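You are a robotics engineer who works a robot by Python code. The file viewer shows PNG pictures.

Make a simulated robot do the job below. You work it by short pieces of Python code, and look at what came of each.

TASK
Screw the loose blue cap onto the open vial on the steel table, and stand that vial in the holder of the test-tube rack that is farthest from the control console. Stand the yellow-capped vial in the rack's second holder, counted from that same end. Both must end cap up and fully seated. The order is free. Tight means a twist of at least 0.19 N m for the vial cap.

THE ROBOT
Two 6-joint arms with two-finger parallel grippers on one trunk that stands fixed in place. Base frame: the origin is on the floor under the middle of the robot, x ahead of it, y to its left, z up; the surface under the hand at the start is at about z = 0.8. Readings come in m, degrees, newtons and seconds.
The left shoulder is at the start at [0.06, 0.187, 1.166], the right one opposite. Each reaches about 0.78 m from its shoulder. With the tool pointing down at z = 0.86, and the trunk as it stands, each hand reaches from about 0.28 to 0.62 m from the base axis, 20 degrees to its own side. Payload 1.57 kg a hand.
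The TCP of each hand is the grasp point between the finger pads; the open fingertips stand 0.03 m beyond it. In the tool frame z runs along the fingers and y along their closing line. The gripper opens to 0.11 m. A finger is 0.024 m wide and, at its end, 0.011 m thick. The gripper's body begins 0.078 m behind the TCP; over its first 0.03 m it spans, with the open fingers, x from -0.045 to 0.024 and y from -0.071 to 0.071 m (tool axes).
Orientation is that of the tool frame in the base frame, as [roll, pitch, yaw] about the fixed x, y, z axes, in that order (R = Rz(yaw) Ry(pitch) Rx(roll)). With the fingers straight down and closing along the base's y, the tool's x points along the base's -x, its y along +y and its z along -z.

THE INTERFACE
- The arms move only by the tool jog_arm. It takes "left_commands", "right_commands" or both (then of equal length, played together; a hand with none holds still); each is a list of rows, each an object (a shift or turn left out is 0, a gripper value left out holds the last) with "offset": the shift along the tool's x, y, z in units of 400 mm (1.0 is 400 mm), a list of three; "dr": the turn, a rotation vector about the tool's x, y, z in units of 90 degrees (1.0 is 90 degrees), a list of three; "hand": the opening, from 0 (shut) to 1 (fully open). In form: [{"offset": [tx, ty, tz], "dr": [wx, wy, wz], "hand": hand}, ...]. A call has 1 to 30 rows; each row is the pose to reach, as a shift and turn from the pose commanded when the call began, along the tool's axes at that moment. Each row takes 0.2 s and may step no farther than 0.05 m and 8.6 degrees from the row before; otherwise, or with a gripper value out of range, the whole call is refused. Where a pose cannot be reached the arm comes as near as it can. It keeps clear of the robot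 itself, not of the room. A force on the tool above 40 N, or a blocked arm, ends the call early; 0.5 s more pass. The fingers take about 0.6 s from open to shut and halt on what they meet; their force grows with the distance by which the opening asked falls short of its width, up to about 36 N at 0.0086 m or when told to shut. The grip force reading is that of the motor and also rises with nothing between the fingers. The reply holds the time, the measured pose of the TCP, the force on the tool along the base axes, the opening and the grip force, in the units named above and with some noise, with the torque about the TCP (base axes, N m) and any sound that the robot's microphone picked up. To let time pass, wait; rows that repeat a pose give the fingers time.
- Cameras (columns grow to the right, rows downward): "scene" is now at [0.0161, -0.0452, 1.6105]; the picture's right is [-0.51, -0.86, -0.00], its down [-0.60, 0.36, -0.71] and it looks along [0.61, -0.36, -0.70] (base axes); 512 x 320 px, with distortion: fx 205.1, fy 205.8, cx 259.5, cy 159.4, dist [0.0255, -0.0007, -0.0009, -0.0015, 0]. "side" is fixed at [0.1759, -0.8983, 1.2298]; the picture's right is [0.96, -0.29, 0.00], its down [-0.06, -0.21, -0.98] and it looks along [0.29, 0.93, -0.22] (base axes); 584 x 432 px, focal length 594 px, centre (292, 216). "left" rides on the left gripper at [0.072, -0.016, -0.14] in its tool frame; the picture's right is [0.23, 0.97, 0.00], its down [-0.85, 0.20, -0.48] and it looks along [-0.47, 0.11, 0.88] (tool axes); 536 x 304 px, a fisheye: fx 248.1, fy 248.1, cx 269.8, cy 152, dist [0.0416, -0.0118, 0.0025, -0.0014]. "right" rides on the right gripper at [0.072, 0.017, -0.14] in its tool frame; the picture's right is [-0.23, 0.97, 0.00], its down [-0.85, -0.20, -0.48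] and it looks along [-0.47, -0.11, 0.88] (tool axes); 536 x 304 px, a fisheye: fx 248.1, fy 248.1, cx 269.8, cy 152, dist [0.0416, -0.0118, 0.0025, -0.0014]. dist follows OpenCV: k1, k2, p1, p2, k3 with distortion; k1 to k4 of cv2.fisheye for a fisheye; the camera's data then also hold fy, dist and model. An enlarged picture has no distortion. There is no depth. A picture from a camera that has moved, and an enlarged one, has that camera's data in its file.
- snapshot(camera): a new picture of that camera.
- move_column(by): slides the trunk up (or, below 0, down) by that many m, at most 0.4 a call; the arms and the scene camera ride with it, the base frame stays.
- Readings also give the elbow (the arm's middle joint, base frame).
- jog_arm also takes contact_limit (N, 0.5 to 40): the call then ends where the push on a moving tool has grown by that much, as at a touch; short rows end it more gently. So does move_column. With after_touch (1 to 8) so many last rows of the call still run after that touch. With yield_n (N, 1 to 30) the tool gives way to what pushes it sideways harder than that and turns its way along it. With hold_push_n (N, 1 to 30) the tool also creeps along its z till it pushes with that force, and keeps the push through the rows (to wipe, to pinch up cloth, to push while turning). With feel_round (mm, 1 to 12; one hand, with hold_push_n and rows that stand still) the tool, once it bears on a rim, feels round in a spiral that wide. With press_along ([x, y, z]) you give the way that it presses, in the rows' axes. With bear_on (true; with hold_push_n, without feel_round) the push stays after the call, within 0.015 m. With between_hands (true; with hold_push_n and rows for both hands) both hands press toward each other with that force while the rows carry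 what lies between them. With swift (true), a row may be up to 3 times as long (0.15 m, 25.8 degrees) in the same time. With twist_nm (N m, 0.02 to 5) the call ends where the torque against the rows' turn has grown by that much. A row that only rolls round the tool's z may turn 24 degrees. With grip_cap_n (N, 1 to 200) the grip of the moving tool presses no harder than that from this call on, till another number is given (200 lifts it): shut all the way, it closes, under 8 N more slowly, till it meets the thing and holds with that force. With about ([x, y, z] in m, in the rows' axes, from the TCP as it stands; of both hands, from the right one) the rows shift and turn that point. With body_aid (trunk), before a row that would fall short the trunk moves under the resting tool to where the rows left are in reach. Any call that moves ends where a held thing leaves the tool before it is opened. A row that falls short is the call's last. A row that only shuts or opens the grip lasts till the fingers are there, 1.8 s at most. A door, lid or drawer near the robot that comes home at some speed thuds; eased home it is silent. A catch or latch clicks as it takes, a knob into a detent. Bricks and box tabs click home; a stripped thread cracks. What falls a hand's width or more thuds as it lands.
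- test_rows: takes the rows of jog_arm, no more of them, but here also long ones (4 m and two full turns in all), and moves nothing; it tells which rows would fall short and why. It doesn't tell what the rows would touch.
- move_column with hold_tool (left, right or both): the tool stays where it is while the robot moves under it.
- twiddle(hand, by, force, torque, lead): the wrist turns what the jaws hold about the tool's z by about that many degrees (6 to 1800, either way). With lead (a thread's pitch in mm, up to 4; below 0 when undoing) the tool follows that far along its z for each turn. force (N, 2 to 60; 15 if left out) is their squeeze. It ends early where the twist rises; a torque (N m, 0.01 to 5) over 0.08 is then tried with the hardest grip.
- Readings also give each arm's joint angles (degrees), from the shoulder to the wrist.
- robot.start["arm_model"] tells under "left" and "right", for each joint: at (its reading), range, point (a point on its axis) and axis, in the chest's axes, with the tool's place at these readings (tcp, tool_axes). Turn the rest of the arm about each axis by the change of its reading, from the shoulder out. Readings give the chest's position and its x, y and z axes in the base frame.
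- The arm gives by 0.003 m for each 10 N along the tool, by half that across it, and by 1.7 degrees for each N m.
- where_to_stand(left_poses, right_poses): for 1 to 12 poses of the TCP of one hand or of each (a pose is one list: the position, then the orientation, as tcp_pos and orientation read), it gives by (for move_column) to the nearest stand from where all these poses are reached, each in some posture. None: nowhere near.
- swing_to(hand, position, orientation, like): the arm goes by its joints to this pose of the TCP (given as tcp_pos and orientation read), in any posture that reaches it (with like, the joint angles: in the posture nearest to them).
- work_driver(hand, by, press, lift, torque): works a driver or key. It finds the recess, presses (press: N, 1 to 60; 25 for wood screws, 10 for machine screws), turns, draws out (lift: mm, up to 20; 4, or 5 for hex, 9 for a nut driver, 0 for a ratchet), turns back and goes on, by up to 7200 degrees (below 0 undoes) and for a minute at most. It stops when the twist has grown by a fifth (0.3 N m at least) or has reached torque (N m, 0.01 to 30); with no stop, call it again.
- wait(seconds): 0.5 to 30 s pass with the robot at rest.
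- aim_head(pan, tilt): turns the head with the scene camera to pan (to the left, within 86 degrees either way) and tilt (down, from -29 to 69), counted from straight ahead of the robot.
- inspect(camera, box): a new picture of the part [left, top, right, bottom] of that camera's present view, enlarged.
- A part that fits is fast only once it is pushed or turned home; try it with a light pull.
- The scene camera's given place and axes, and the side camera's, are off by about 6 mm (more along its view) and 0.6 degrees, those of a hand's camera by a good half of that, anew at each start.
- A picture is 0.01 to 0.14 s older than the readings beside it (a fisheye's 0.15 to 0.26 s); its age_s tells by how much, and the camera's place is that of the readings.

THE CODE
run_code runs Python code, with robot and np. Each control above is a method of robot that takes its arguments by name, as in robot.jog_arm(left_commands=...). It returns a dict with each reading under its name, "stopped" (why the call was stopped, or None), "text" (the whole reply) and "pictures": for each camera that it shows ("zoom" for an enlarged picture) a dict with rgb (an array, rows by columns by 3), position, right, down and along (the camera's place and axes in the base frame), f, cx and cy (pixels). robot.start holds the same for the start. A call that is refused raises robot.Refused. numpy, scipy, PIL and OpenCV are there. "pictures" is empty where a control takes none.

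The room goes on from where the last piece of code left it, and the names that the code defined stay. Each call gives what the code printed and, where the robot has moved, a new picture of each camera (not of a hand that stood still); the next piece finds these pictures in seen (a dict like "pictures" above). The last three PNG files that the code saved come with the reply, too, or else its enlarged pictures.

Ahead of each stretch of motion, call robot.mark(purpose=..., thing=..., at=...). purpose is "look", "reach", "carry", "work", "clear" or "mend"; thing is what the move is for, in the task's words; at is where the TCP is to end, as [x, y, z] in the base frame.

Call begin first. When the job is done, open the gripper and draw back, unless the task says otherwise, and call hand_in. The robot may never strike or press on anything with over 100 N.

Request:
begin()

```text
The code runs in /workdir/runs/start0.
time: 0.0
left_tcp_pos: [0.4058, 0.0268, 1.1639]
left_orientation: [179.9, -0.1, -180.0]
left_ft_force: [-0.3, -0.1, 0.7]
left_wrist_torque: [0.0, 0.0, -0.02]
left_finger_gap: 0.11
left_gripper_force: 0.1
left_joint angles: [-24.8, 19.5, 0.0, 81.9, 0.0, 78.5, 24.8]
left_elbow: [0.1752, 0.1321, 1.4249]
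right_tcp_pos: [0.4256, -0.3854, 1.2492]
right_orientation: [179.8, -0.1, 180.0]
right_ft_force: [0.0, -0.4, -0.1]
right_wrist_torque: [-0.04, 0.01, 0.01]
right_finger_gap: 0.1102
right_gripper_force: 0.1
right_joint angles: [28.5, 33.0, 0.0, 39.8, 0.0, 107.1, -28.5]
right_elbow: [0.2225, -0.2741, 1.3884]
trunk travel left (down, up): [-0.694, 0.296]
chest position: [0.0015, -0.0014, 1.1656]
chest axes: [[1.0, -0.0002, -0.0012], [0.0002, 1.0, 0.001], [0.0012, -0.001, 1.0]]
head pan, tilt: [-30.4, 44.5]
at 0 s; pictures: scene, right, left, side
```

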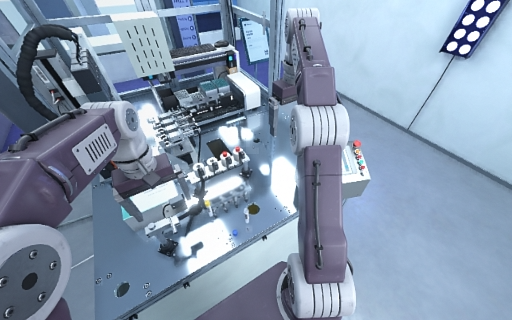

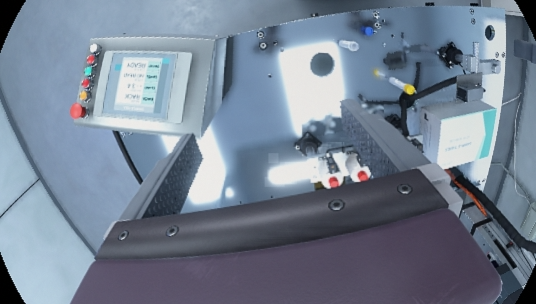

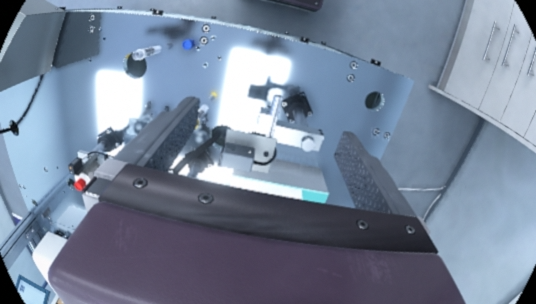

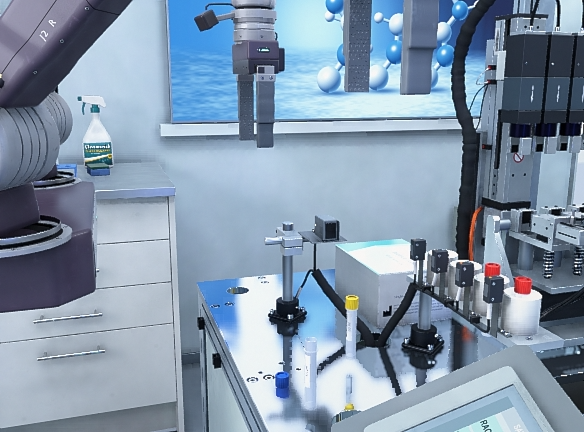

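```python
from PIL import Image
import cv2
print(robot.start.keys())
print(robot.start['arm_model'])
def save(p,name):
    Image.fromarray(np.asarray(p['rgb']).astype(np.uint8)).save(name)
r=robot.inspect(camera='scene',box=[160,130,300,270]); z1=r['pictures']['zoom']; print(r['text']); print({k:v for k,v in z1.items() if k!='rgb'}, z1['rgb'].shape)
save(z1,'a.png')
r=robot.inspect(camera='side',box=[240,260,440,432]); z2=r['pictures']['zoom']; save(z2,'b.png')
r=robot.inspect(camera='right',box=[290,0,470,130]); z3=r['pictures']['zoom']; save(z3,'c.png')
```

```text
dict_keys(['stopped', 'text', 'time', 'left_tcp_pos', 'left_orientation', 'left_ft_force', 'left_wrist_torque', 'left_finger_gap', 'left_gripper_force', 'left_joint angles', 'left_elbow', 'right_tcp_pos', 'right_orientation', 'right_ft_force', 'right_wrist_torque', 'right_finger_gap', 'right_gripper_force', 'right_joint angles', 'right_elbow', 'trunk travel left (down, up)', 'chest position', 'chest axes', 'head pan, tilt', 'pictures', 'arm_model'])
{'left': {'at': [-24.81, 19.52, 0.0, 81.93, 0.0, 78.53, 24.79], 'range': [[-129.0, 129.0], [-18.0, 155.0], [0.0, 0.0], [2.0, 147.0], [-164.0, 164.0], [-55.0, 115.0], [-172.0, 172.0]], 'point': [[0.0587, 0.1884, -0.0998], [0.0586, 0.1885, 0.0002], [0.0845, 0.1766, 0.081], [0.1735, 0.1355, 0.2585], [0.251, 0.0997, 0.2754], [0.4031, 0.0294, 0.2417], [0.4032, 0.0293, 0.1717]], 'axis': [[-0.0012, 0.001, 1.0], [0.4196, 0.9077, -0.0004], [0.0, 0.0, 0.0], [0.4196, 0.9077, -0.0004], [-0.8899, 0.4114, 0.1971], [0.4196, 0.9077, -0.0003], [-0.0015, 0.0011, 1.0]], 'slides': [False, False, False, False, False, False, False], 'tcp': [0.4034, 0.0291, -0.0013], 'tool_axes': [[-1.0, 0.0004, -0.0015], [0.0004, 1.0, -0.0011], [0.0015, -0.0011, -1.0]]}, 'right': {'at': [28.52, 33.04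, 0.0, 39.82, 0.0, 107.14, -28.5], 'range': [[-129.0, 129.0], [-18.0, 155.0], [0.0, 0.0], [2.0, 147.0], [-164.0, 164.0], [-55.0, 115.0], [-172.0, 172.0]], 'point': [[0.0587, -0.1863, -0.0994], [0.0586, -0.1862, 0.0006], [0.0995, -0.2084, 0.0725], [0.2197, -0.2737, 0.2222], [0.2785, -0.3056, 0.2779], [0.422, -0.3836, 0.3285], [0.4221, -0.3836, 0.2585]], 'axis': [[0.0012, -0.001, -1.0], [0.4775, 0.8787, -0.0003], [0.0, 0.0, 0.0], [0.4775, 0.8787, -0.0003], [0.8392, -0.4559, 0.2963], [0.4774, 0.8787, -0.0002], [0.0014, -0.0011, -1.0]], 'slides': [False, False, False, False, False, False, False], 'tcp': [0.4223, -0.3838, 0.0855], 'tool_axes': [[-1.0, 0.0002, -0.0014], [0.0002, 1.0, -0.0011], [0.0014, -0.0011, -1.0]]}}
2.30 times; it has an f, cx and cy of its own
{'position': array([ 0.0161, -0.0452,  1.6105]), 'right': array([-5.07e-01, -8.62e-01, -2.00e-04]), 'down': array([-0.6048,  0.3559, -0.7124]), 'along': array([ 0.6142, -0.361 , -0.7018]), 'f': 472.7, 'cx': 322.9, 'cy': 67.3, 'age_s': 0.024} (320, 512, 3)
at 0 s; pictures: a.png, b.png, c.png
```

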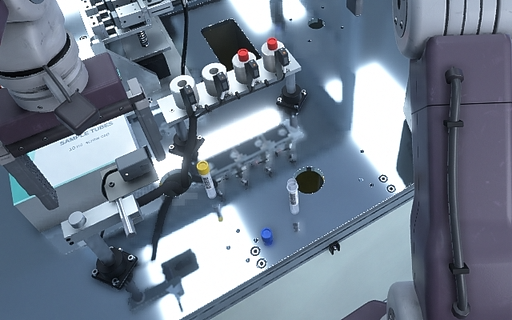

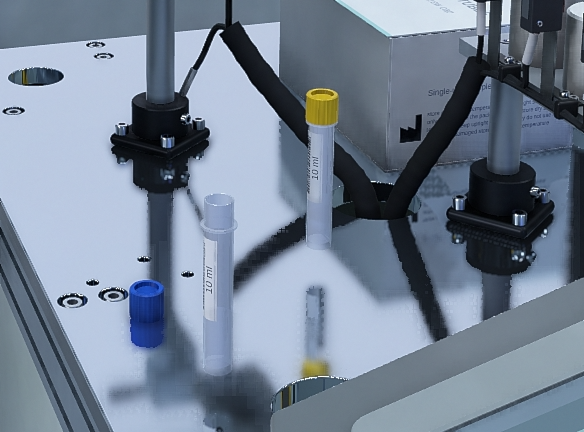

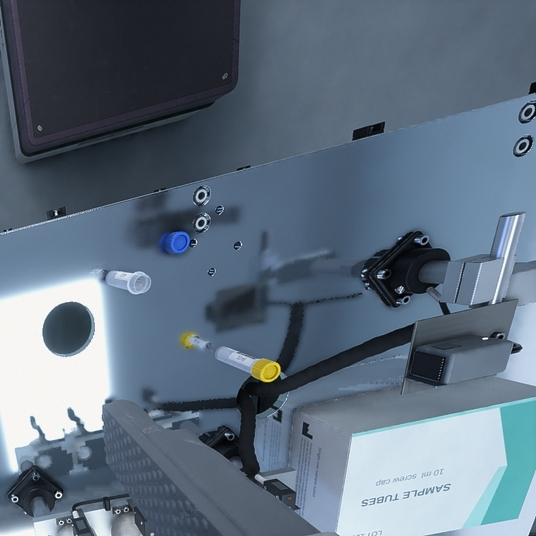

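```python
def zoom(cam,box,name=None):
    r=robot.inspect(camera=cam,box=box); z=r['pictures']['zoom']
    print(cam,box,r['text'][:60],{k:(np.round(v,4) if k!='model' else v) for k,v in z.items() if k!='rgb'},z['rgb'].shape)
    if name: save(z,name)
    return z
zs_rack=zoom('scene',[180,138,260,188],'a.png')
zd_rack=zoom('side',[395,225,555,345],'b.png')
zs_v=zoom('scene',[192,190,272,240],'c.png')
```

```text
scene [180, 138, 260, 188] 6.42 times; it has an f, cx and cy of its own {'position': array([ 0.0161, -0.0452,  1.6105]), 'right': array([-5.07e-01, -8.62e-01, -2.00e-04]), 'down': array([-0.6048,  0.3559, -0.7124]), 'along': array([ 0.6142, -0.361 , -0.7018]), 'f': np.float64(1317.3), 'cx': np.float64(508.4), 'cy': np.float64(136.9), 'age_s': np.float64(0.024)} (320, 512, 3)
side [395, 225, 555, 345] 3.60 times; it has an f, cx and cy of its own {'position': array([ 0.1759, -0.8983,  1.2298]), 'right': array([ 0.9556, -0.2947,  0.    ]), 'down': array([-0.0634, -0.2056, -0.9766]), 'along': array([ 0.2878,  0.9332, -0.2151]), 'f': np.float64(2136.4), 'cx': np.float64(-366.8), 'cy': np.float64(-32.4), 'age_s': np.float64(0.088)} (432, 584, 3)
scene [192, 190, 272, 240] 6.42 times; it has an f, cx and cy of its own {'position': array([ 0.0161, -0.0452,  1.6105]), 'right': array([-5.07e-01, -8.62e-01, -2.00e-04]), 'down': array([-0.6048,  0.3559, -0.7124]), 'along': array([ 0.6142, -0.361 , -0.7018]), 'f': np.float64(1317.0), 'cx': np.float64(431.4), 'cy': np.float64(-194.9), 'age_s': np.float64(0.024)} (320, 512, 3)
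at 0 s; pictures: a.png, b.png, c.png
```

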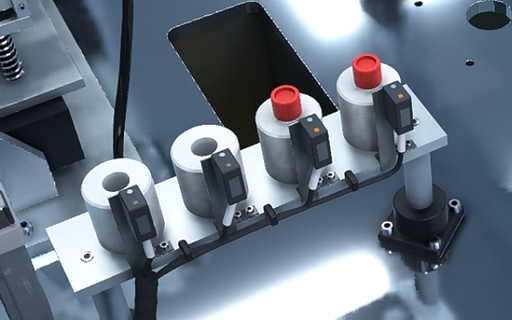

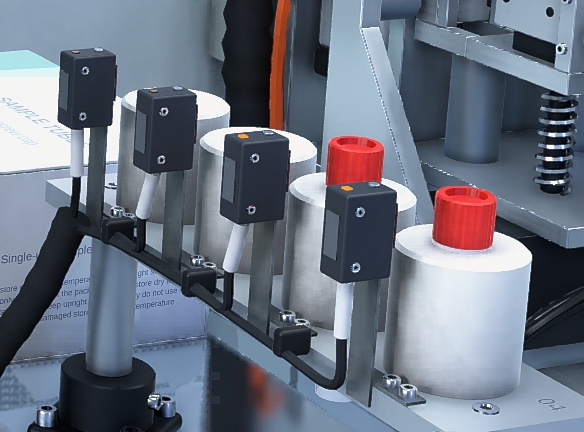

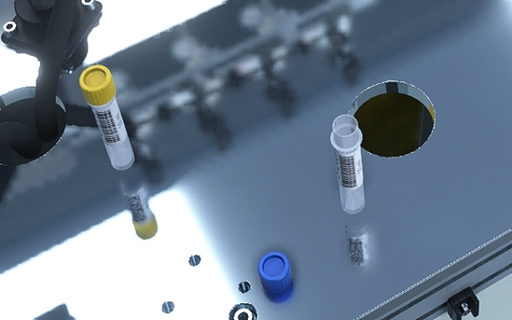

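```python
zd_v=zoom('side',[262,325,352,415],'a.png')
zr_v=zoom('right',[325,15,385,65],'b.png')
zl_v=zoom('left',[120,25,205,75],'c.png')
```

```text
side [262, 325, 352, 415] 4.80 times; it has an f, cx and cy of its own {'position': array([ 0.1759, -0.8983,  1.2298]), 'right': array([ 0.9556, -0.2947,  0.    ]), 'down': array([-0.0634, -0.2056, -0.9766]), 'along': array([ 0.2878,  0.9332, -0.2151]), 'f': np.float64(2848.6), 'cx': np.float64(220.0), 'cy': np.float64(-523.2), 'age_s': np.float64(0.088)} (432, 584, 3)
right [325, 15, 385, 65] 6.81 times; it has an f, cx and cy of its own {'position': array([ 0.3537, -0.3704,  1.3916]), 'right': array([2.259e-01, 9.741e-01, 1.000e-04]), 'down': array([ 0.8554, -0.1984,  0.4785]), 'along': array([ 0.4662, -0.108 , -0.8781]), 'f': np.float64(1690.2), 'cx': np.float64(-396.8), 'cy': np.float64(1134.6), 'age_s': np.float64(0.217)} (536, 536, 3)
left [120, 25, 205, 75] 4.57 times; it has an f, cx and cy of its own {'position': array([0.3356, 0.0119, 1.3044]), 'right': array([-0.2267,  0.974 ,  0.0028]), 'down': array([0.8563, 0.1979, 0.4771]), 'along': array([ 0.4641,  0.1106, -0.8788]), 'f': np.float64(1133.4), 'cx': np.float64(847.1), 'cy': np.float64(811.8), 'age_s': np.float64(0.202)} (536, 536, 3)
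at 0 s; pictures: a.png, b.png, c.png
```

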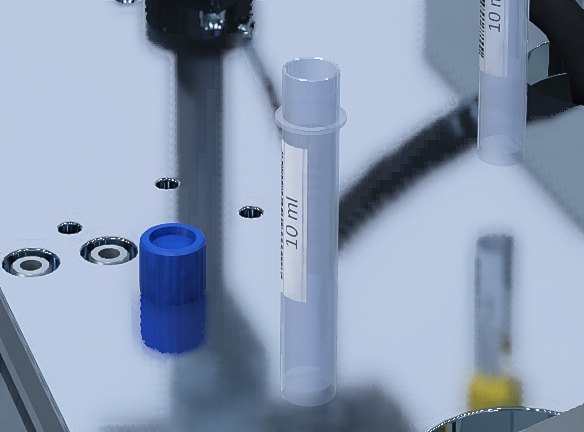

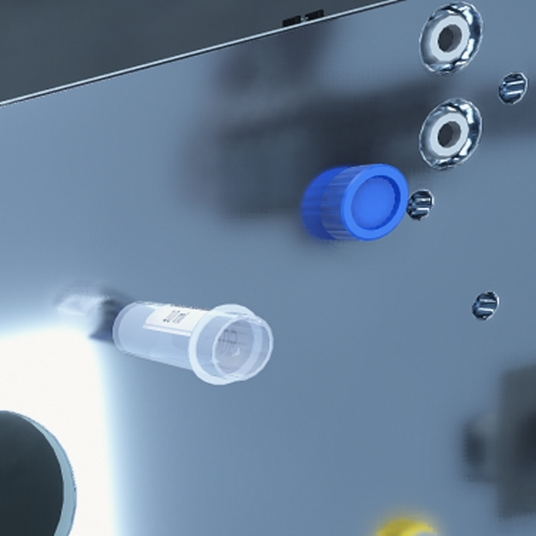

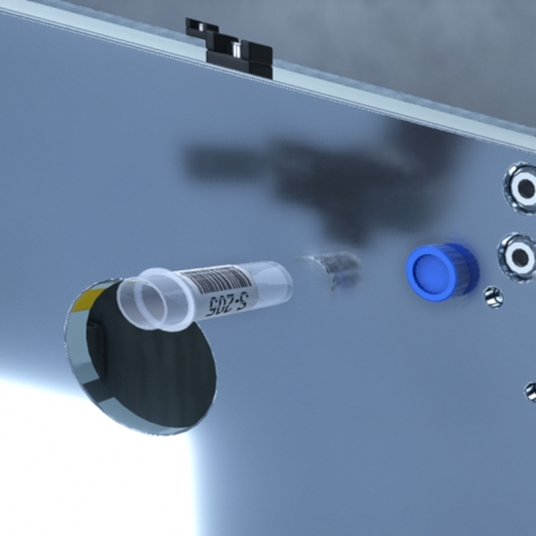

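```python
def ray(z,u,v):
    d=np.array(z['along'])+np.array(z['right'])*(u-z['cx'])/z['f']+np.array(z['down'])*(v-z['cy'])/z.get('fy',z['f'])
    return np.array(z['position']),d/np.linalg.norm(d)
def tri(obs,show=True):
    A=np.zeros((3,3));b=np.zeros(3);R=[ray(*o) for o in obs]
    for p,d in R:
        M=np.eye(3)-np.outer(d,d);A+=M;b+=M@p
    x=np.linalg.solve(A,b)
    res=[np.round(((np.eye(3)-np.outer(d,d))@(p-x))*1000,1) for p,d in R]
    if show: print(np.round(x,4),res)
    return x
def onz(z,u,v,h):
    p,d=ray(z,u,v);return p+d*(h-p[2])/d[2]
def proj(z,X):
    d=np.array(X)-z['position'];w=d@z['along']
    return np.array([z['cx']+z['f']*(d@z['right'])/w,z['cy']+z.get('fy',z['f'])*(d@z['down'])/w])
print('cap top');cap=tri([(zd_v,172.5,238),(zr_v,375,201),(zl_v,431,272),(zs_v,274,265)])
print('vial top');vt=tri([(zd_v,310.5,68),(zr_v,243,348),(zl_v,141,304),(zs_v,344.5,125)])
print('vial bottom');vb=tri([(zd_v,308,394),(zr_v,137,330),(zl_v,274,283),(zs_v,353,204)])
print('bolt');tri([(zd_v,109,250),(zr_v,450,134),(zl_v,520,257),(zs_v,243,315)])
print('hole');tri([(zd_v,167,183),(zr_v,421,205),(zl_v,494,297),(zs_v,245,287)])
print('hole');tri([(zd_v,251,212),(zr_v,486,305),(zs_v,195,260)])
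print('red1');tri([(zs_rack,286,95),(zd_rack,355,143)])
print('red2');tri([(zs_rack,367,64),(zd_rack,465,194)])
print('yellow');tri([(zs_v,95,78),(z2,321,93),(z3,267,371)])
```

```text
cap top
[ 0.3979 -0.1465  0.8225] [array([-4.4,  1.9,  1.1]), array([ 4.1, -1.5, -0.2]), array([-1.2,  8.9, -2.9]), array([ 1.5, -9.3,  2.1])]
vial top
[ 0.4184 -0.2124  0.9025] [array([-4.4,  2. ,  1.1]), array([ 3.6, -1.2,  0.1]), array([-0.5,  7.4, -4. ]), array([ 1.3, -8.2,  2.8])]
vial bottom
[ 0.4185 -0.2129  0.8045] [array([-4.7,  2.2,  0.9]), array([ 4.4, -1.4,  0.1]), array([-1.1,  8.3, -3.7]), array([ 1.4, -9. ,  2.7])]
bolt
[ 0.3862 -0.1177  0.806 ] [array([-4.9,  1.9,  1.1]), array([ 4.3, -1.7, -0.4]), array([-1. ,  9.3, -2.3]), array([ 1.5, -9.5,  1.7])]
hole
[ 0.4004 -0.1257  0.8229] [array([-2. ,  4.1,  6.9]), array([ 5.9, -8.1, -2.8]), array([-0.3, 12.6, -3.3]), array([-3.6, -8.6, -0.8])]
hole
[ 0.4338 -0.1132  0.8127] [array([-5.2,  0.9, -1.6]), array([5.2, 1.3, 1.4]), array([ 0. , -2.2,  0.2])]
red1
[ 0.6604 -0.2484  0.9972] [array([ 2.2, -0.7,  2.6]), array([-2.2,  0.7, -2.6])]
red2
[ 0.6611 -0.3101  0.9971] [array([ 2.3, -0.8,  2.8]), array([-2.3,  0.8, -2.8])]
yellow
[ 0.523  -0.1003  0.9127] [array([0.7, 0. , 0.5]), array([-4.6,  1.6, -1.1]), array([ 3.9, -1.6,  0.5])]
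at 0 s; pictures: none, as the robot has not moved
```

```python
zd_lf=zoom('side',[200,60,320,160],'a.png')
zd_rf=zoom('side',[330,20,450,110],'b.png')
zs_lf=zoom('scene',[100,150,200,230],'c.png')
```

```text
side [200, 60, 320, 160] 4.32 times; it has an f, cx and cy of its own {'position': array([ 0.1759, -0.8983,  1.2298]), 'right': array([ 0.9556, -0.2947,  0.    ]), 'down': array([-0.0634, -0.2056, -0.9766]), 'along': array([ 0.2878,  0.9332, -0.2151]), 'f': np.float64(2563.7), 'cx': np.float64(430.2), 'cy': np.float64(673.9), 'age_s': np.float64(0.088)} (432, 584, 3)
side [330, 20, 450, 110] 4.80 times; it has an f, cx and cy of its own {'position': array([ 0.1759, -0.8983,  1.2298]), 'right': array([ 0.9556, -0.2947,  0.    ]), 'down': array([-0.0634, -0.2056, -0.9766]), 'along': array([ 0.2878,  0.9332, -0.2151]), 'f': np.float64(2848.6), 'cx': np.float64(-178.4), 'cy': np.float64(940.8), 'age_s': np.float64(0.088)} (432, 584, 3)
scene [100, 150, 200, 230] 4.03 times; it has an f, cx and cy of its own {'position': array([ 0.0161, -0.0452,  1.6105]), 'right': array([-5.07e-01, -8.62e-01, -2.00e-04]), 'down': array([-0.6048,  0.3559, -0.7124]), 'along': array([ 0.6142, -0.361 , -0.7018]), 'f': np.float64(826.4), 'cx': np.float64(690.5), 'cy': np.float64(37.7), 'age_s': np.float64(0.024)} (320, 512, 3)
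at 0 s; pictures: a.png, b.png, c.png
```

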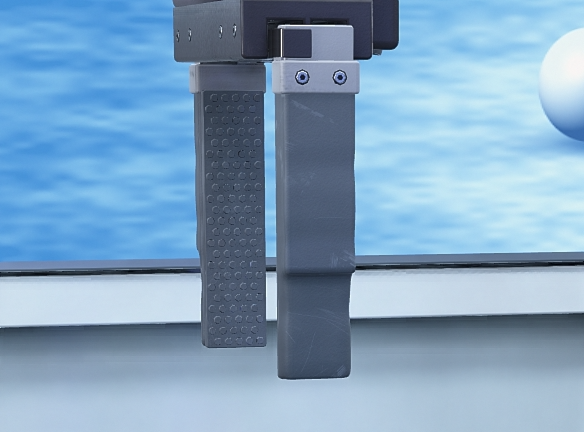

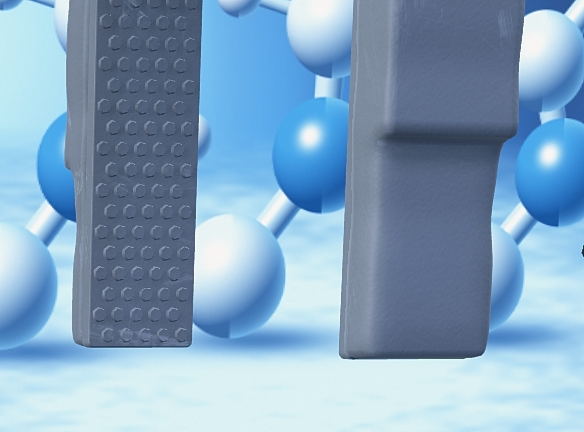

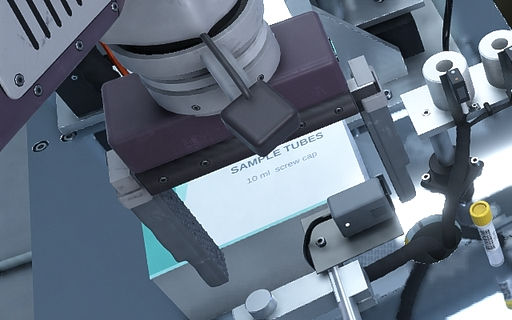

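```python
zr_f1=zoom('right',[150,110,230,190],'a.png')
zr_f2=zoom('right',[315,80,395,160],'b.png')
zd_ob=zoom('side',[255,205,435,340],'c.png')
```

```text
right [150, 110, 230, 190] 5.97 times; it has an f, cx and cy of its own {'position': array([ 0.3537, -0.3704,  1.3916]), 'right': array([2.259e-01, 9.741e-01, 1.000e-04]), 'down': array([ 0.8554, -0.1984,  0.4785]), 'along': array([ 0.4662, -0.108 , -0.8781]), 'f': np.float64(1482.2), 'cx': np.float64(775.7), 'cy': np.float64(281.0), 'age_s': np.float64(0.217)} (536, 536, 3)
right [315, 80, 395, 160] 5.73 times; it has an f, cx and cy of its own {'position': array([ 0.3537, -0.3704,  1.3916]), 'right': array([2.259e-01, 9.741e-01, 1.000e-04]), 'down': array([ 0.8554, -0.1984,  0.4785]), 'along': array([ 0.4662, -0.108 , -0.8781]), 'f': np.float64(1420.6), 'cx': np.float64(-261.7), 'cy': np.float64(472.6), 'age_s': np.float64(0.217)} (536, 536, 3)
side [255, 205, 435, 340] 3.20 times; it has an f, cx and cy of its own {'position': array([ 0.1759, -0.8983,  1.2298]), 'right': array([ 0.9556, -0.2947,  0.    ]), 'down': array([-0.0634, -0.2056, -0.9766]), 'along': array([ 0.2878,  0.9332, -0.2151]), 'f': np.float64(1899.1), 'cx': np.float64(122.4), 'cy': np.float64(35.2), 'age_s': np.float64(0.088)} (432, 584, 3)
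at 0 s; pictures: a.png, b.png, c.png
```

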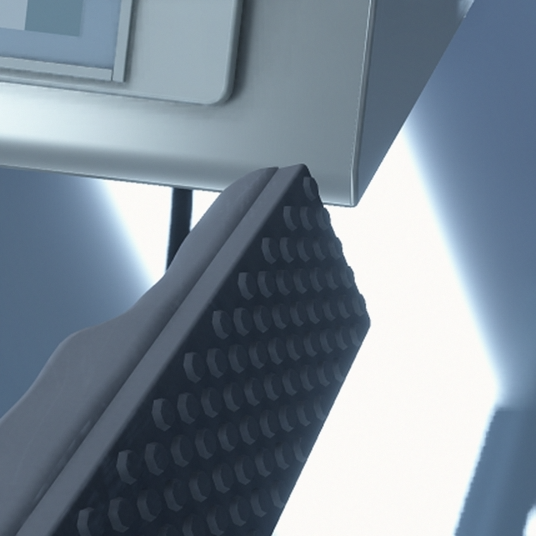

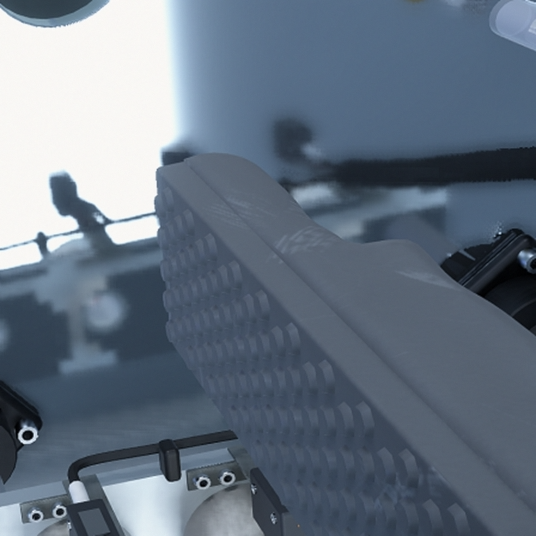

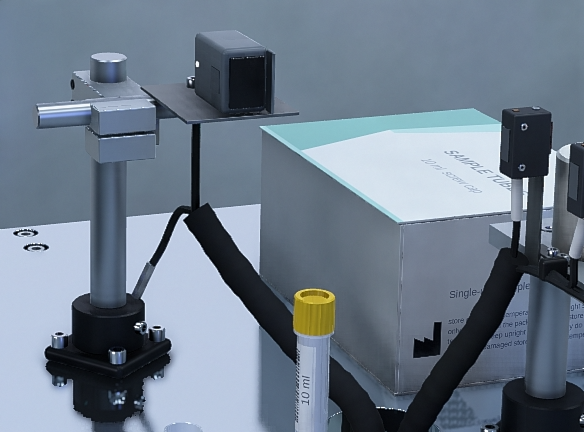

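```python
from scipy.spatial.transform import Rotation as Rot
def RM(o): return Rot.from_euler('xyz',o,degrees=True).as_matrix()
def EU(R): return Rot.from_matrix(R).as_euler('xyz',degrees=True)
S=robot.start
def pose(r,h): return np.array(r[h+'_tcp_pos']),RM(r[h+'_orientation'])
for h,zz in [('left',zd_lf),('right',zd_rf),('left',zs_lf),('right',zr_f1),('right',zr_f2)]:
    p,R=pose(S,h)
    print(h,[(sx,sy,np.round(proj(zz,p+R@np.array([sx*.012,sy*.055,.03])),0).tolist()) for sy in(1,-1) for sx in (1,-1)])
r=robot.snapshot(camera='left'); print(r.keys(), r['text'])
print({k:v for k,v in r['pictures']['left'].items() if k!='rgb'})
zl_f1=zoom('left',[150,75,230,155],'a.png')
zl_f2=zoom('left',[305,110,385,190],'b.png')
p,R=pose(S,'left')
for zz in (zl_f1,zl_f2): print([(sx,sy,np.round(proj(zz,p+R@np.array([sx*.012,sy*.055,.03])),0).tolist()) for sy in(1,-1) for sx in (1,-1)])
zs_ob=zoom('scene',[105,195,225,305],'c.png')
```

```text
left [(1, 1, [223.0, 361.0]), (-1, 1, [283.0, 359.0]), (1, -1, [292.0, 390.0]), (-1, -1, [358.0, 388.0])]
right [(1, 1, [105.0, 364.0]), (-1, 1, [209.0, 363.0]), (1, -1, [348.0, 376.0]), (-1, -1, [471.0, 376.0])]
left [(1, 1, [213.0, 286.0]), (-1, 1, [207.0, 257.0]), (1, -1, [387.0, 211.0]), (-1, -1, [377.0, 185.0])]
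right [(1, 1, [1222.0, -51.0]), (-1, 1, [1238.0, 132.0]), (1, -1, [343.0, 142.0]), (-1, -1, [408.0, 303.0])]
right [(1, 1, [166.0, 154.0]), (-1, 1, [181.0, 330.0]), (1, -1, [-676.0, 340.0]), (-1, -1, [-614.0, 494.0])]
dict_keys(['stopped', 'text', 'taken', 'pictures']) taken
{'position': array([0.3356, 0.0119, 1.3044]), 'right': array([-0.2267,  0.974 ,  0.0028]), 'down': array([0.8563, 0.1979, 0.4771]), 'along': array([ 0.4641,  0.1106, -0.8788]), 'f': 248.1, 'cx': 269.8, 'cy': 152.0, 'fy': 248.1, 'dist': array([ 0.0416, -0.0118,  0.0025, -0.0014]), 'model': 'fisheye', 'age_s': 0.202}
left [150, 75, 230, 155] 5.78 times; it has an f, cx and cy of its own {'position': array([0.3356, 0.0119, 1.3044]), 'right': array([-0.2267,  0.974 ,  0.0028]), 'down': array([0.8563, 0.1979, 0.4771]), 'along': array([ 0.4641,  0.1106, -0.8788]), 'f': np.float64(1434.1), 'cx': np.float64(767.9), 'cy': np.float64(505.3), 'age_s': np.float64(0.202)} (536, 536, 3)
left [305, 110, 385, 190] 6.03 times; it has an f, cx and cy of its own {'position': array([0.3356, 0.0119, 1.3044]), 'right': array([-0.2267,  0.974 ,  0.0028]), 'down': array([0.8563, 0.1979, 0.4771]), 'along': array([ 0.4641,  0.1106, -0.8788]), 'f': np.float64(1496.8), 'cx': np.float64(-213.7), 'cy': np.float64(281.1), 'age_s': np.float64(0.202)} (536, 536, 3)
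[(1, 1, [1191.0, 368.0]), (-1, 1, [1127.0, 526.0]), (1, -1, [330.0, 177.0]), (-1, -1, [314.0, 357.0])]
[(1, 1, [228.0, 138.0]), (-1, 1, [161.0, 303.0]), (1, -1, [-671.0, -62.0]), (-1, -1, [-687.0, 126.0])]
scene [105, 195, 225, 305] 2.95 times; it has an f, cx and cy of its own {'position': array([ 0.0161, -0.0452,  1.6105]), 'right': array([-5.07e-01, -8.62e-01, -2.00e-04]), 'down': array([-0.6048,  0.3559, -0.7124]), 'along': array([ 0.6142, -0.361 , -0.7018]), 'f': np.float64(605.1), 'cx': np.float64(530.0), 'cy': np.float64(-103.3), 'age_s': np.float64(0.024)} (320, 512, 3)
at 0 s; pictures: a.png, b.png, c.png
```

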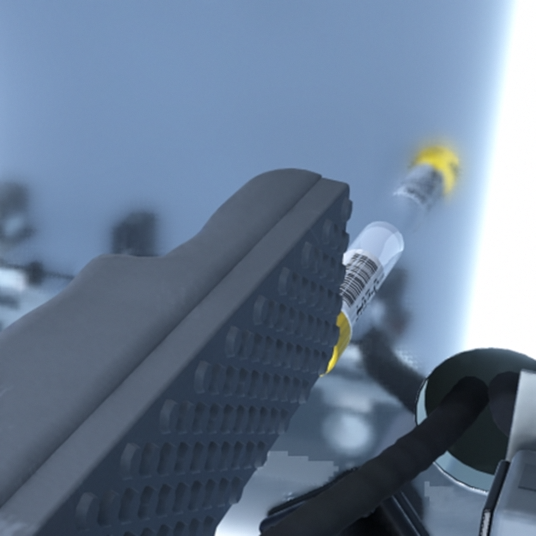

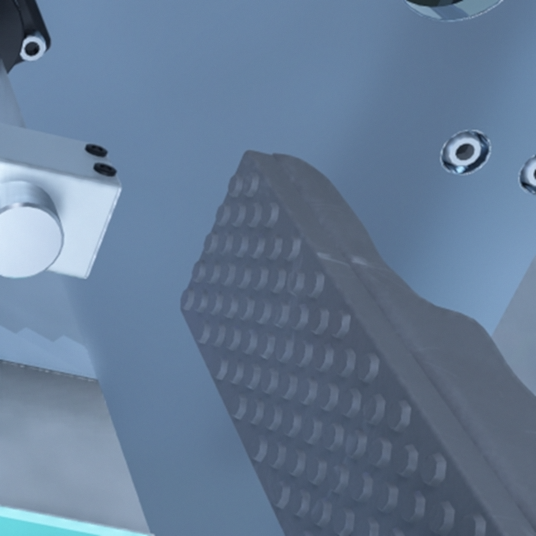

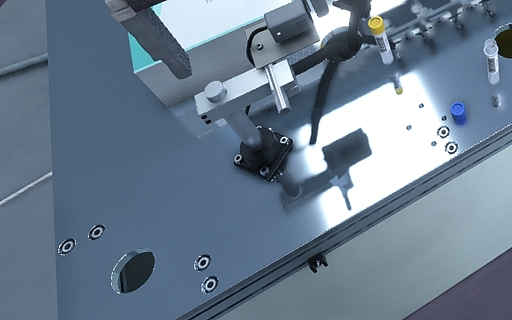

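```python
zl_b=zoom('left',[330,50,400,145],'a.png')
zd_b=zoom('side',[205,262,305,322],'b.png')
zr_rack=zoom('right',[295,130,380,200],'c.png')
```

```text
left [330, 50, 400, 145] 4.84 times; it has an f, cx and cy of its own {'position': array([0.3356, 0.0119, 1.3044]), 'right': array([-0.2267,  0.974 ,  0.0028]), 'down': array([0.8563, 0.1979, 0.4771]), 'along': array([ 0.4641,  0.1106, -0.8788]), 'f': np.float64(1201.5), 'cx': np.float64(-244.5), 'cy': np.float64(570.5), 'age_s': np.float64(0.202)} (536, 536, 3)
side [205, 262, 305, 322] 5.84 times; it has an f, cx and cy of its own {'position': array([ 0.1759, -0.8983,  1.2298]), 'right': array([ 0.9556, -0.2947,  0.    ]), 'down': array([-0.0634, -0.2056, -0.9766]), 'along': array([ 0.2878,  0.9332, -0.2151]), 'f': np.float64(3465.8), 'cx': np.float64(508.1), 'cy': np.float64(-227.8), 'age_s': np.float64(0.088)} (432, 584, 3)
right [295, 130, 380, 200] 5.76 times; it has an f, cx and cy of its own {'position': array([ 0.3537, -0.3704,  1.3916]), 'right': array([2.259e-01, 9.741e-01, 1.000e-04]), 'down': array([ 0.8554, -0.1984,  0.4785]), 'along': array([ 0.4662, -0.108 , -0.8781]), 'f': np.float64(1428.2), 'cx': np.float64(-146.1), 'cy': np.float64(186.9), 'age_s': np.float64(0.217)} (536, 536, 3)
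at 0 s; pictures: a.png, b.png, c.png
```

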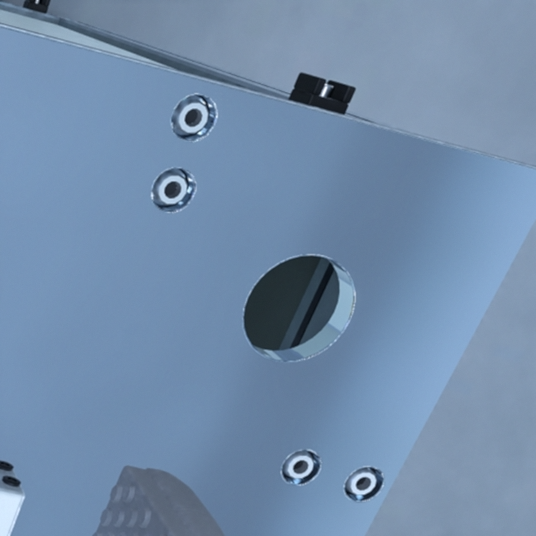

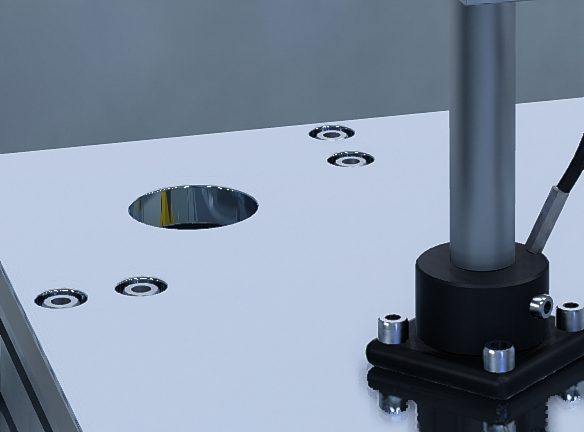

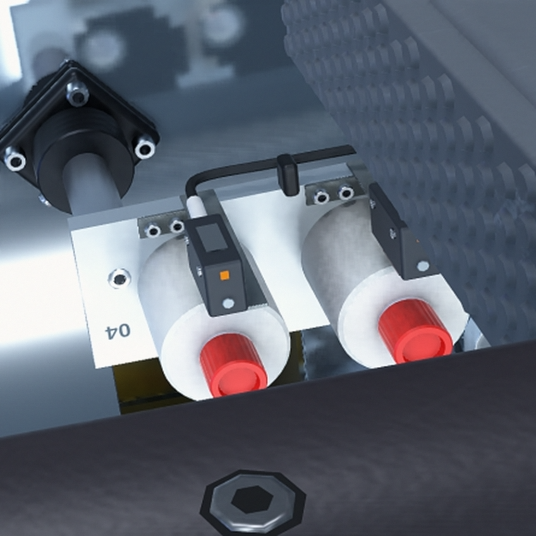

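```python
from scipy.optimize import least_squares
CAMS=['scene','side','left','right']
CAL={c:np.zeros(6) for c in CAMS}
def corr(z,c,cal=None):
    e=(cal or CAL)[c]
    Rc=np.array([z['right'],z['down'],z['along']]).T
    U,_,Vt=np.linalg.svd(Rc);Rc=U@Vt
    R2=Rc@Rot.from_rotvec(e[3:]).as_matrix()
    return dict(position=np.array(z['position'])+Rc@e[:3],right=R2[:,0],down=R2[:,1],along=R2[:,2],f=z['f'],cx=z['cx'],cy=z['cy'])
OBS={
'cap':[('side',zd_v,172.5,238),('right',zr_v,375,201),('left',zl_v,431,272),('scene',zs_v,274,265)],
'vt':[('side',zd_v,310.5,68),('right',zr_v,243,348),('left',zl_v,141,304),('scene',zs_v,344.5,125)],
'b1':[('side',zd_v,109,253),('right',zr_v,448,135),('left',zl_v,519,257),('scene',zs_v,243,316)],
'b2':[('side',zd_v,32,265),('right',zr_v,449,38),('left',zl_v,526,189),('scene',zs_ob,451,147.5)],
'h1':[('side',zd_v,167,183),('scene',zs_v,168,307),('right',z3,238,245)],
'h2':[('side',zd_v,251,212),('right',zr_v,486,305),('scene',zs_v,195,260)],
'b3':[('side',zd_b,61,301),('left',zl_b,193,117),('scene',zs_ob,210,285),('right',z3,529,113)],
'b4':[('side',zd_b,141,289),('left',zl_b,173,190),('scene',zs_ob,204,263.5),('right',z3,522,145)],
'b5':[('side',zd_b,351,161),('left',zl_b,301,467),('scene',zs_ob,97,232.5)],
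'b6':[('side',zd_b,332,135),('left',zl_b,364,483),('scene',zs_ob,67,247)],
'H':[('side',zd_b,193,207),('left',zl_b,300,308),('scene',zs_ob,133,270.5)],
'red3':[('scene',zs_rack,286,95),('side',zd_rack,355,143),('right',zr_rack,423,348)],
'red4':[('scene',zs_rack,367,64),('side',zd_rack,465,194),('right',zr_rack,238,384)],
'led4':[('scene',zs_rack,401,97),('side',zd_rack,347,188),('right',zr_rack,224.5,275)],
'ledw4':[('scene',zs_rack,393,85),('side',zd_rack,374,184),('right',zr_rack,228,303)],
'ledw3':[('scene',zs_rack,310,119),('side',zd_rack,268,133),('right',zr_rack,423,265)],
'yel':[('scene',zs_v,95,78),('side',zd_ob,314.5,296),('right',z3,267,371)],
}
KN=[]
def tip(r,h,sx,sy,g=None):
    p,R=pose(r,h); g=r[h+'_finger_gap'] if g is None else g
    return p+R@np.array([sx*.012,sy*g/2,.03])
for c,z,h,L in [('side',zd_lf,'left',[(1,1,208,347),(-1,1,267,346),(1,-1,277,378)]),('side',zd_rf,'right',[(1,1,90,347),(-1,1,192,347),(1,-1,339,358)]),
  ('right',zr_f1,'right',[(1,-1,305,164),(-1,-1,371,322)]),('right',zr_f2,'right',[(1,1,157,167),(-1,1,168,340)]),
  ('left',zl_f1,'left',[(1,-1,349,182),(-1,-1,332,360)]),('left',zl_f2,'left',[(1,1,246,150),(-1,1,181,308)]),('scene',zs_lf,'left',[(1,1,226,285)])]:
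    for sx,sy,u,v in L: KN.append((c,z,u,v,tip(S,h,sx,sy),0.0004 if c==h else (0.001 if c=='side' else 0.002)))
def rres(cz,u,v,X):
    w=(np.array(X)-cz['position'])@cz['along']
    return (proj(cz,X)-[u,v])*w/cz['f']
def bundle(show=True):
    global CAL,PT
    names=list(OBS)
    x0=np.concatenate([CAL[c] for c in CAMS]+[tri([(corr(z,c),u,v) for c,z,u,v in OBS[n]],False) for n in names])
    def un(x): return {c:x[6*i:6*i+6] for i,c in enumerate(CAMS)},{n:x[24+3*i:27+3*i] for i,n in enumerate(names)}
    def f(x):
        cal,P=un(x);r=[];cache={}
        def cz(z,c):
            if id(z) not in cache: cache[id(z)]=corr(z,c,cal)
            return cache[id(z)]
        for c in CAMS:
            k=1 if c in('scene','side') else .6
            r+=list(cal[c]/(k*np.array([.005,.005,.008,.008,.008,.008])))
        for n in names:
            for c,z,u,v in OBS[n]: r+=list(rres(cz(z,c),u,v,P[n])/0.0007)
        for c,z,u,v,X,s in KN: r+=list(rres(cz(z,c),u,v,X)/s)
        return np.array(r)
    s=least_squares(f,x0,loss='soft_l1',f_scale=2,x_scale=0.001)
    CAL,PT=un(s.x)
    cov=np.linalg.inv(s.jac.T@s.jac);sd=np.sqrt(np.diag(cov))
    if show:
        for c in CAMS: print(c,np.round(CAL[c][:3]*1000,1),np.round(np.degrees(CAL[c][3:]),2))
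        for i,n in enumerate(names): print(n,np.round(PT[n],4),np.round(sd[24+3*i:27+3*i]*1000,1),[np.round(rres(corr(z,c),u,v,PT[n])*1000,1).tolist() for c,z,u,v in OBS[n]])
        print([(c,np.round(rres(corr(z,c),u,v,X)*1000,1).tolist()) for c,z,u,v,X,s in KN])
bundle()
```

```text
scene [-7.7  1.5  2.5] [-0.54 -0.04  0.63]
side [ 0.5 -0.1  5.8] [-0.27  0.31 -0.09]
left [-1.8 -1.5 -0.5] [-0.24 -0.13 -0.44]
right [ 2.  -1.2  5. ] [ 0.41  0.34 -0.01]
cap [ 0.3998 -0.1425  0.8187] [1.2 1.  1.4] [[-0.1, -0.0], [0.0, 0.0], [-0.6, 0.4], [-0.1, 0.6]]
vt [ 0.4201 -0.2087  0.8994] [1.  0.8 1.2] [[0.3, 0.1], [0.2, -0.2], [-0.1, -0.1], [-0.1, -0.0]]
b1 [ 0.3882 -0.1138  0.8011] [1.2 1.  1.5] [[0.3, -0.0], [0.1, -0.1], [-0.3, 0.2], [0.1, 0.4]]
b2 [ 0.3635 -0.1134  0.8007] [1.2 1.  1.5] [[-0.0, 0.0], [0.2, 0.2], [-0.1, 0.1], [0.2, 0.2]]
h1 [ 0.4177 -0.0758  0.8022] [1.3 1.2 1.5] [[-0.0, -0.2], [-0.2, 0.1], [-0.3, 0.0]]
h2 [ 0.4376 -0.1028  0.8022] [1.3 1.1 1.6] [[0.0, -0.2], [-0.3, -0.1], [-0.2, 0.1]]
b3 [0.364  0.1937 0.8011] [1.3 1.8 1.7] [[0.4, -0.1], [0.4, 0.3], [-0.1, -0.2], [-0.6, -0.9]]
b4 [0.3911 0.196  0.801 ] [1.3 1.8 1.7] [[-0.1, 0.2], [-0.2, -0.9], [-0.6, -0.4], [0.1, 0.3]]
b5 [0.4926 0.3013 0.8015] [1.5 2.5 2. ] [[0.1, 0.0], [0.1, -0.0], [0.0, -0.0]]
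b6 [0.4935 0.3335 0.8012] [1.6 2.7 2.1] [[-0.0, 0.1], [0.4, 0.2], [0.3, 0.0]]
H [0.4249 0.2679 0.8022] [1.4 2.2 1.9] [[0.0, -0.1], [-0.0, 0.2], [0.2, 0.2]]
red3 [ 0.6672 -0.2413  0.9888] [1.3 0.9 1.4] [[-0.2, -0.1], [-0.2, 0.1], [-0.2, 0.1]]
red4 [ 0.6675 -0.3034  0.9887] [1.3 0.9 1.4] [[-0.2, -0.6], [-0.1, 0.2], [-0.1, -0.4]]
led4 [ 0.6177 -0.3048  0.9962] [1.2 0.8 1.3] [[-0.3, -0.6], [-0.3, 0.2], [-0.2, -0.2]]
ledw4 [ 0.6287 -0.3049  0.997 ] [1.2 0.8 1.3] [[0.0, 0.5], [0.0, -0.2], [-0.1, 0.3]]
ledw3 [ 0.6283 -0.2426  0.9969] [1.2 0.9 1.3] [[-0.0, 0.3], [0.0, -0.2], [-0.1, 0.1]]
yel [ 0.5284 -0.0908  0.9026] [1.2 1.3 1.4] [[1.2, -0.0], [-0.0, 0.7], [2.1, 0.5]]
[('side', [-0.5, -0.0]), ('side', [0.0, -0.2]), ('side', [-0.4, -0.5]), ('side', [0.1, -0.3]), ('side', [0.7, -0.3]), ('side', [-0.3, 0.0]), ('right', [0.0, -0.7]), ('right', [0.3, 0.2]), ('right', [-0.5, -0.2]), ('right', [0.2, 0.7]), ('left', [0.3, -0.2]), ('left', [0.2, -0.0]), ('left', [0.1, -0.3]), ('left', [-0.5, 0.4]), ('scene', [1.0, -2.3])]
at 0 s; pictures: none, as the robot has not moved
```

```python
def C(z,c): return corr(z,c)
sr=C(zs_rack,'scene');dr=C(zd_rack,'side');dv=C(zd_v,'side');do=C(zd_ob,'side');so=C(zs_ob,'scene')
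def onaxis(z,u,v,xy):
    p,d=ray(z,u,v);t=((np.array(xy[:2])-p[:2])@d[:2])/(d[:2]@d[:2]);return p+t*d
def width(z,u1,u2,v,X): return np.linalg.norm(onaxis(z,u1,v,X)-onaxis(z,u2,v,X))
print('holder4 top',onaxis(dr,463,244,PT['red4']),'dia',width(dr,393,532,256,PT['red4']),'cap dia',width(dr,435,496,205,PT['red4']),'base',onaxis(dr,453,378,PT['red4']))
print('cap dia',width(dv,139,206,245,PT['cap']),'neck',width(dv,282,339,75,PT['vt']),'flange',width(dv,274,347,118,PT['vt']),onaxis(dv,310,117,PT['vt']),'body',width(dv,280,338,250,PT['vt']),'bottom',onaxis(dv,308,392,PT['vt']))
print('yellow cap dia',width(do,294,335,300,PT['yel']),'cap bottom',onaxis(do,314,329,PT['yel']))
for h in (0.970,0.972): print(h,onz(sr,116,181.5,h),onz(sr,204,146.5,h))
print('post top',tri([(do,109,57),(so,215,89)]))
print('plate corner',tri([(do,299,113),(so,320,41)]))
print('plate corner',tri([(do,191,124),(so,256,68)]))
print('reader top', tri([(do,230,56),(C(zs_lf,'scene'),385,203)]))
print('rod end',tri([(do,37,117),(so,285,109)]))
print('box corner',tri([(do,261,127),(so,133,72)]))
print('sensor4 corners',[np.round(onz(C(zr_rack,'right'),u,v,0.996),4) for u,v in [(208,317),(249,308),(203,266),(241,259)]])
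zs_h=zoom('scene',[186,150,226,175],'a.png')
zs_con=zoom('scene',[270,110,400,220],'b.png')
zr_con=zoom('right',[60,20,240,150],'c.png')
```

```text
holder4 top [ 0.66825697 -0.30405059  0.97064131] dia 0.045507658030664734 cap dia 0.01985626095878933 base [ 0.66887374 -0.30456637  0.92049644]
cap dia 0.020077252819935273 neck 0.015607040548640604 flange 0.0200580792816385 [ 0.41979114 -0.20859232  0.88499809] body 0.01611543691638951 bottom [ 0.42001596 -0.20867169  0.80146244]
yellow cap dia 0.019783283437717535 cap bottom [ 0.52853413 -0.09087519  0.88640613]
0.97 [ 0.66839233 -0.11662113  0.97      ] [ 0.66861978 -0.17876921  0.97      ]
0.972 [ 0.66636093 -0.11637747  0.972     ] [ 0.66658767 -0.17833065  0.972     ]
[0.4823 0.1006 0.9818] [array([ 0.4, -0.1,  0.3]), array([-0.4,  0.1, -0.3])]
post top [0.48232313 0.10061456 0.98180459]
[ 0.5257 -0.0214  0.9626] [array([19.9, -4.2, 14.5]), array([-19.9,   4.2, -14.5])]
plate corner [ 0.52569058 -0.02144337  0.96259188]
[0.5141 0.06   0.9487] [array([ 3.4, -0.5,  2.4]), array([-3.4,  0.5, -2.4])]
plate corner [0.51409378 0.06004083 0.94865077]
[ 0.5082 -0.0152  1.0047] [array([ 3. , -0.5,  2.4]), array([-3. ,  0.5, -2.4])]
reader top [ 0.50824685 -0.01515367  1.00470138]
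[0.4258 0.0416 0.9674] [array([-0.8,  0.1, -0.5]), array([ 0.8, -0.1,  0.5])]
rod end [0.42584067 0.04163026 0.96743361]
[0.6173 0.2038 0.9037] [array([-0.6,  0.1, -0.5]), array([ 0.6, -0.1,  0.5])]
box corner [0.61729535 0.2037786  0.90371498]
sensor4 corners [array([ 0.6331, -0.3115,  0.996 ]), array([ 0.6326, -0.2981,  0.996 ]), array([ 0.6132, -0.311 ,  0.996 ]), array([ 0.6133, -0.2988,  0.996 ])]
scene [186, 150, 226, 175] 12.85 times; it has an f, cx and cy of its own {'position': array([ 0.0161, -0.0452,  1.6105]), 'right': array([-5.07e-01, -8.62e-01, -2.00e-04]), 'down': array([-0.6048,  0.3559, -0.7124]), 'along': array([ 0.6142, -0.361 , -0.7018]), 'f': np.float64(2634.6), 'cx': np.float64(940.8), 'cy': np.float64(120.1), 'age_s': np.float64(0.024)} (320, 512, 3)
scene [270, 110, 400, 220] 2.92 times; it has an f, cx and cy of its own {'position': array([ 0.0161, -0.0452,  1.6105]), 'right': array([-5.07e-01, -8.62e-01, -2.00e-04]), 'down': array([-0.6048,  0.3559, -0.7124]), 'along': array([ 0.6142, -0.361 , -0.7018]), 'f': np.float64(599.9), 'cx': np.float64(36.9), 'cy': np.float64(143.6), 'age_s': np.float64(0.024)} (320, 512, 3)
right [60, 20, 240, 150] 1.94 times; it has an f, cx and cy of its own {'position': array([ 0.3537, -0.3704,  1.3916]), 'right': array([2.259e-01, 9.741e-01, 1.000e-04]), 'down': array([ 0.8554, -0.1984,  0.4785]), 'along': array([ 0.4662, -0.108 , -0.8781]), 'f': np.float64(480.6), 'cx': np.float64(593.7), 'cy': np.float64(456.6), 'age_s': np.float64(0.217)} (536, 536, 3)
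at 0 s; pictures: a.png, b.png, c.png
```

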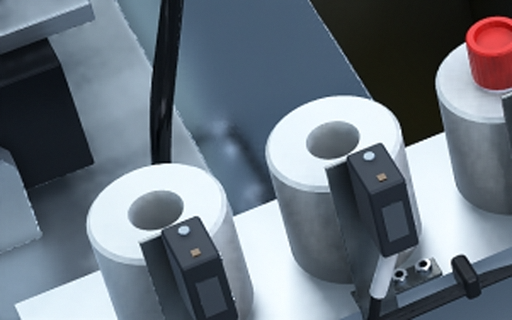

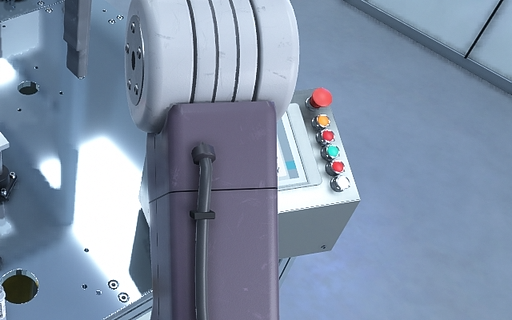

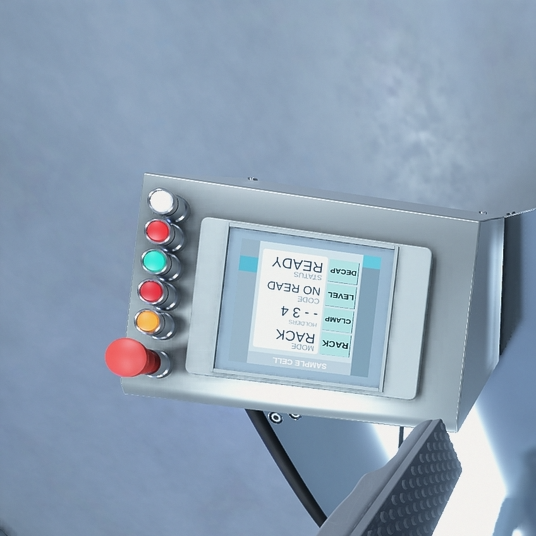

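```python
from scipy.spatial.transform import Slerp
from scipy.special import comb
R0=np.diag([-1.,1,-1])
def ORI(yaw,tilt=0): # tool points to azimuth yaw, tilted from straight down
    return Rot.from_euler('z',yaw,degrees=True).as_matrix()@Rot.from_euler('y',-tilt,degrees=True).as_matrix()@R0
AM=S['arm_model'];CH=np.array(S['chest position']);CA=np.array(S['chest axes']).T
def fk(h,q,full=False):
    m=AM[h];R=np.eye(3);t=np.zeros(3);pts=[]
    for i in range(7):
        a=np.array(m['axis'][i]);p=np.array(m['point'][i]);pts.append(CH+CA@(R@p+t))
        if not a.any(): continue
        Ri=Rot.from_rotvec(a/np.linalg.norm(a)*np.radians(q[i]-m['at'][i])).as_matrix()
        t=R@(p-Ri@p)+t;R=R@Ri
    o=(CH+CA@(R@np.array(m['tcp'])+t),CA@R@np.array(m['tool_axes']).T)
    return o+(pts,) if full else o
def ik(h,p,R,q0):
    def f(q):
        a,b=fk(h,q);return np.r_[(a-p)*1000,Rot.from_matrix(b@R.T).as_rotvec()*300,(q-q0)*0.002]
    s=least_squares(f,np.array(q0,float));return s.x,np.linalg.norm(s.fun[:6])
def bez(P,t):
    P=np.array(P,float);n=len(P)-1
    return sum(comb(n,i)*t**i*(1-t)**(n-i)*P[i] for i in range(n+1))
def ease(n,a=0.25):
    t=(np.arange(n)+.5)/n;v=np.minimum(1,np.minimum(t,1-t)/a);s=np.cumsum(v);return s/s[-1]
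def rows(base,poses,gaps=None):
    p0,Rb=base;out=[]
    for i,(p,R) in enumerate(poses):
        d={'offset':(Rb.T@(p-p0)/.4).tolist(),'dr':(Rot.from_matrix(Rb.T@R).as_rotvec()/(np.pi/2)).tolist()}
        if gaps is not None: d['hand']=float(np.clip(gaps[i]/.11,0,1))
        out.append(d)
    return out
def steps(base,poses):
    L=[base]+poses
    return max(np.linalg.norm(a[0]-b[0]) for a,b in zip(L,L[1:])),max(np.degrees(Rot.from_matrix(a[1].T@b[1]).magnitude()) for a,b in zip(L,L[1:]))
V=PT['vt'].copy();H1=np.array([.668,-.1166,.9706]);H2=np.array([.668,-.1787,.9706])
qL=S['left_joint angles'];qR=S['right_joint angles']
for t in (50,54,56):
    R=ORI(-47.7,t);print('L',t,*[np.round(a,1) for a in ik('left',np.array([V[0],V[1],.838])-R[:,2]*.017,R,[-47,70,0,100,0,-45,0])])
for z in (.979,1.07,1.11):
    R=ORI(6,30);print('R',z,*[np.round(a,1) for a in ik('right',np.array([H1[0]+.003,H1[1],z])-R[:,2]*.03,R,[0,50,0,40,0,60,0])])
for z in (.979,1.07):
    print(robot.where_to_stand(right_poses=[[H1[0],H1[1],z+.03,180,0,180]])['text'])
bR=pose(S,'right')
hov=np.array([PT['cap'][0],PT['cap'][1],.862])
ss=ease(26,.2)
path=[(bez([bR[0],[.415,-.26,1.17],[.40,-.145,1.02],hov+[0,0,.11],hov],s),ORI(160*min(1,s/.97))) for s in ss]
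gaps=[.11-(.11-.04)*min(1,s/.6) for s in ss]
print(steps(bR,path))
for (p,R),s in list(zip(path,ss))[::2]: print(np.round(p,3),round(160*s))
print(robot.test_rows(right_commands=rows(bR,path,gaps))['text'])
zr_rd=zoom('right',[440,45,510,115],'a.png')
zl_rd=zoom('left',[195,95,295,185],'b.png')
```

```text
L 50 [-47.7  66.1  -0.  107.5   0.  -43.6  -0. ] 0.0
L 54 [-47.7  68.4   0.  108.5   0.  -50.9   0. ] 0.0
L 56 [-47.7  69.7   0.  108.8   0.  -54.5   0. ] 0.0
R 0.979 [-6.8 52.  -0.  68.8 -0.8 29.2  1.4] 0.0
R 1.07 [-6.8 45.6  0.  59.9 -0.6 44.4  1.1] 0.0
R 1.11 [-6.8 44.8  0.  52.4 -0.5 52.8  1. ] 0.0
by: None
by: None
(np.float64(0.029415830612276053), np.float64(7.927282428492504))
[ 0.425 -0.383  1.248] 1
[ 0.424 -0.365  1.235] 7
[ 0.42  -0.329  1.208] 18
[ 0.416 -0.285  1.169] 34
[ 0.412 -0.247  1.129] 49
[ 0.408 -0.214  1.089] 65
[ 0.405 -0.188  1.05 ] 80
[ 0.403 -0.168  1.013] 95
[ 0.401 -0.155  0.978] 111
[ 0.4   -0.147  0.944] 126
[ 0.4   -0.143  0.909] 142
[ 0.4   -0.143  0.88 ] 153
[ 0.4   -0.142  0.864] 159
every row is in reach
right [440, 45, 510, 115] 3.07 times; it has an f, cx and cy of its own {'position': array([ 0.3537, -0.3704,  1.3916]), 'right': array([2.259e-01, 9.741e-01, 1.000e-04]), 'down': array([ 0.8554, -0.1984,  0.4785]), 'along': array([ 0.4662, -0.108 , -0.8781]), 'f': np.float64(761.3), 'cx': np.float64(-614.4), 'cy': np.float64(590.9), 'age_s': np.float64(0.217)} (536, 536, 3)
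left [195, 95, 295, 185] 5.17 times; it has an f, cx and cy of its own {'position': array([0.3356, 0.0119, 1.3044]), 'right': array([-0.2267,  0.974 ,  0.0028]), 'down': array([0.8563, 0.1979, 0.4771]), 'along': array([ 0.4641,  0.1106, -0.8788]), 'f': np.float64(1281.5), 'cx': np.float64(403.0), 'cy': np.float64(333.3), 'age_s': np.float64(0.202)} (536, 536, 3)
at 0 s; pictures: scene, side, a.png, b.png
```

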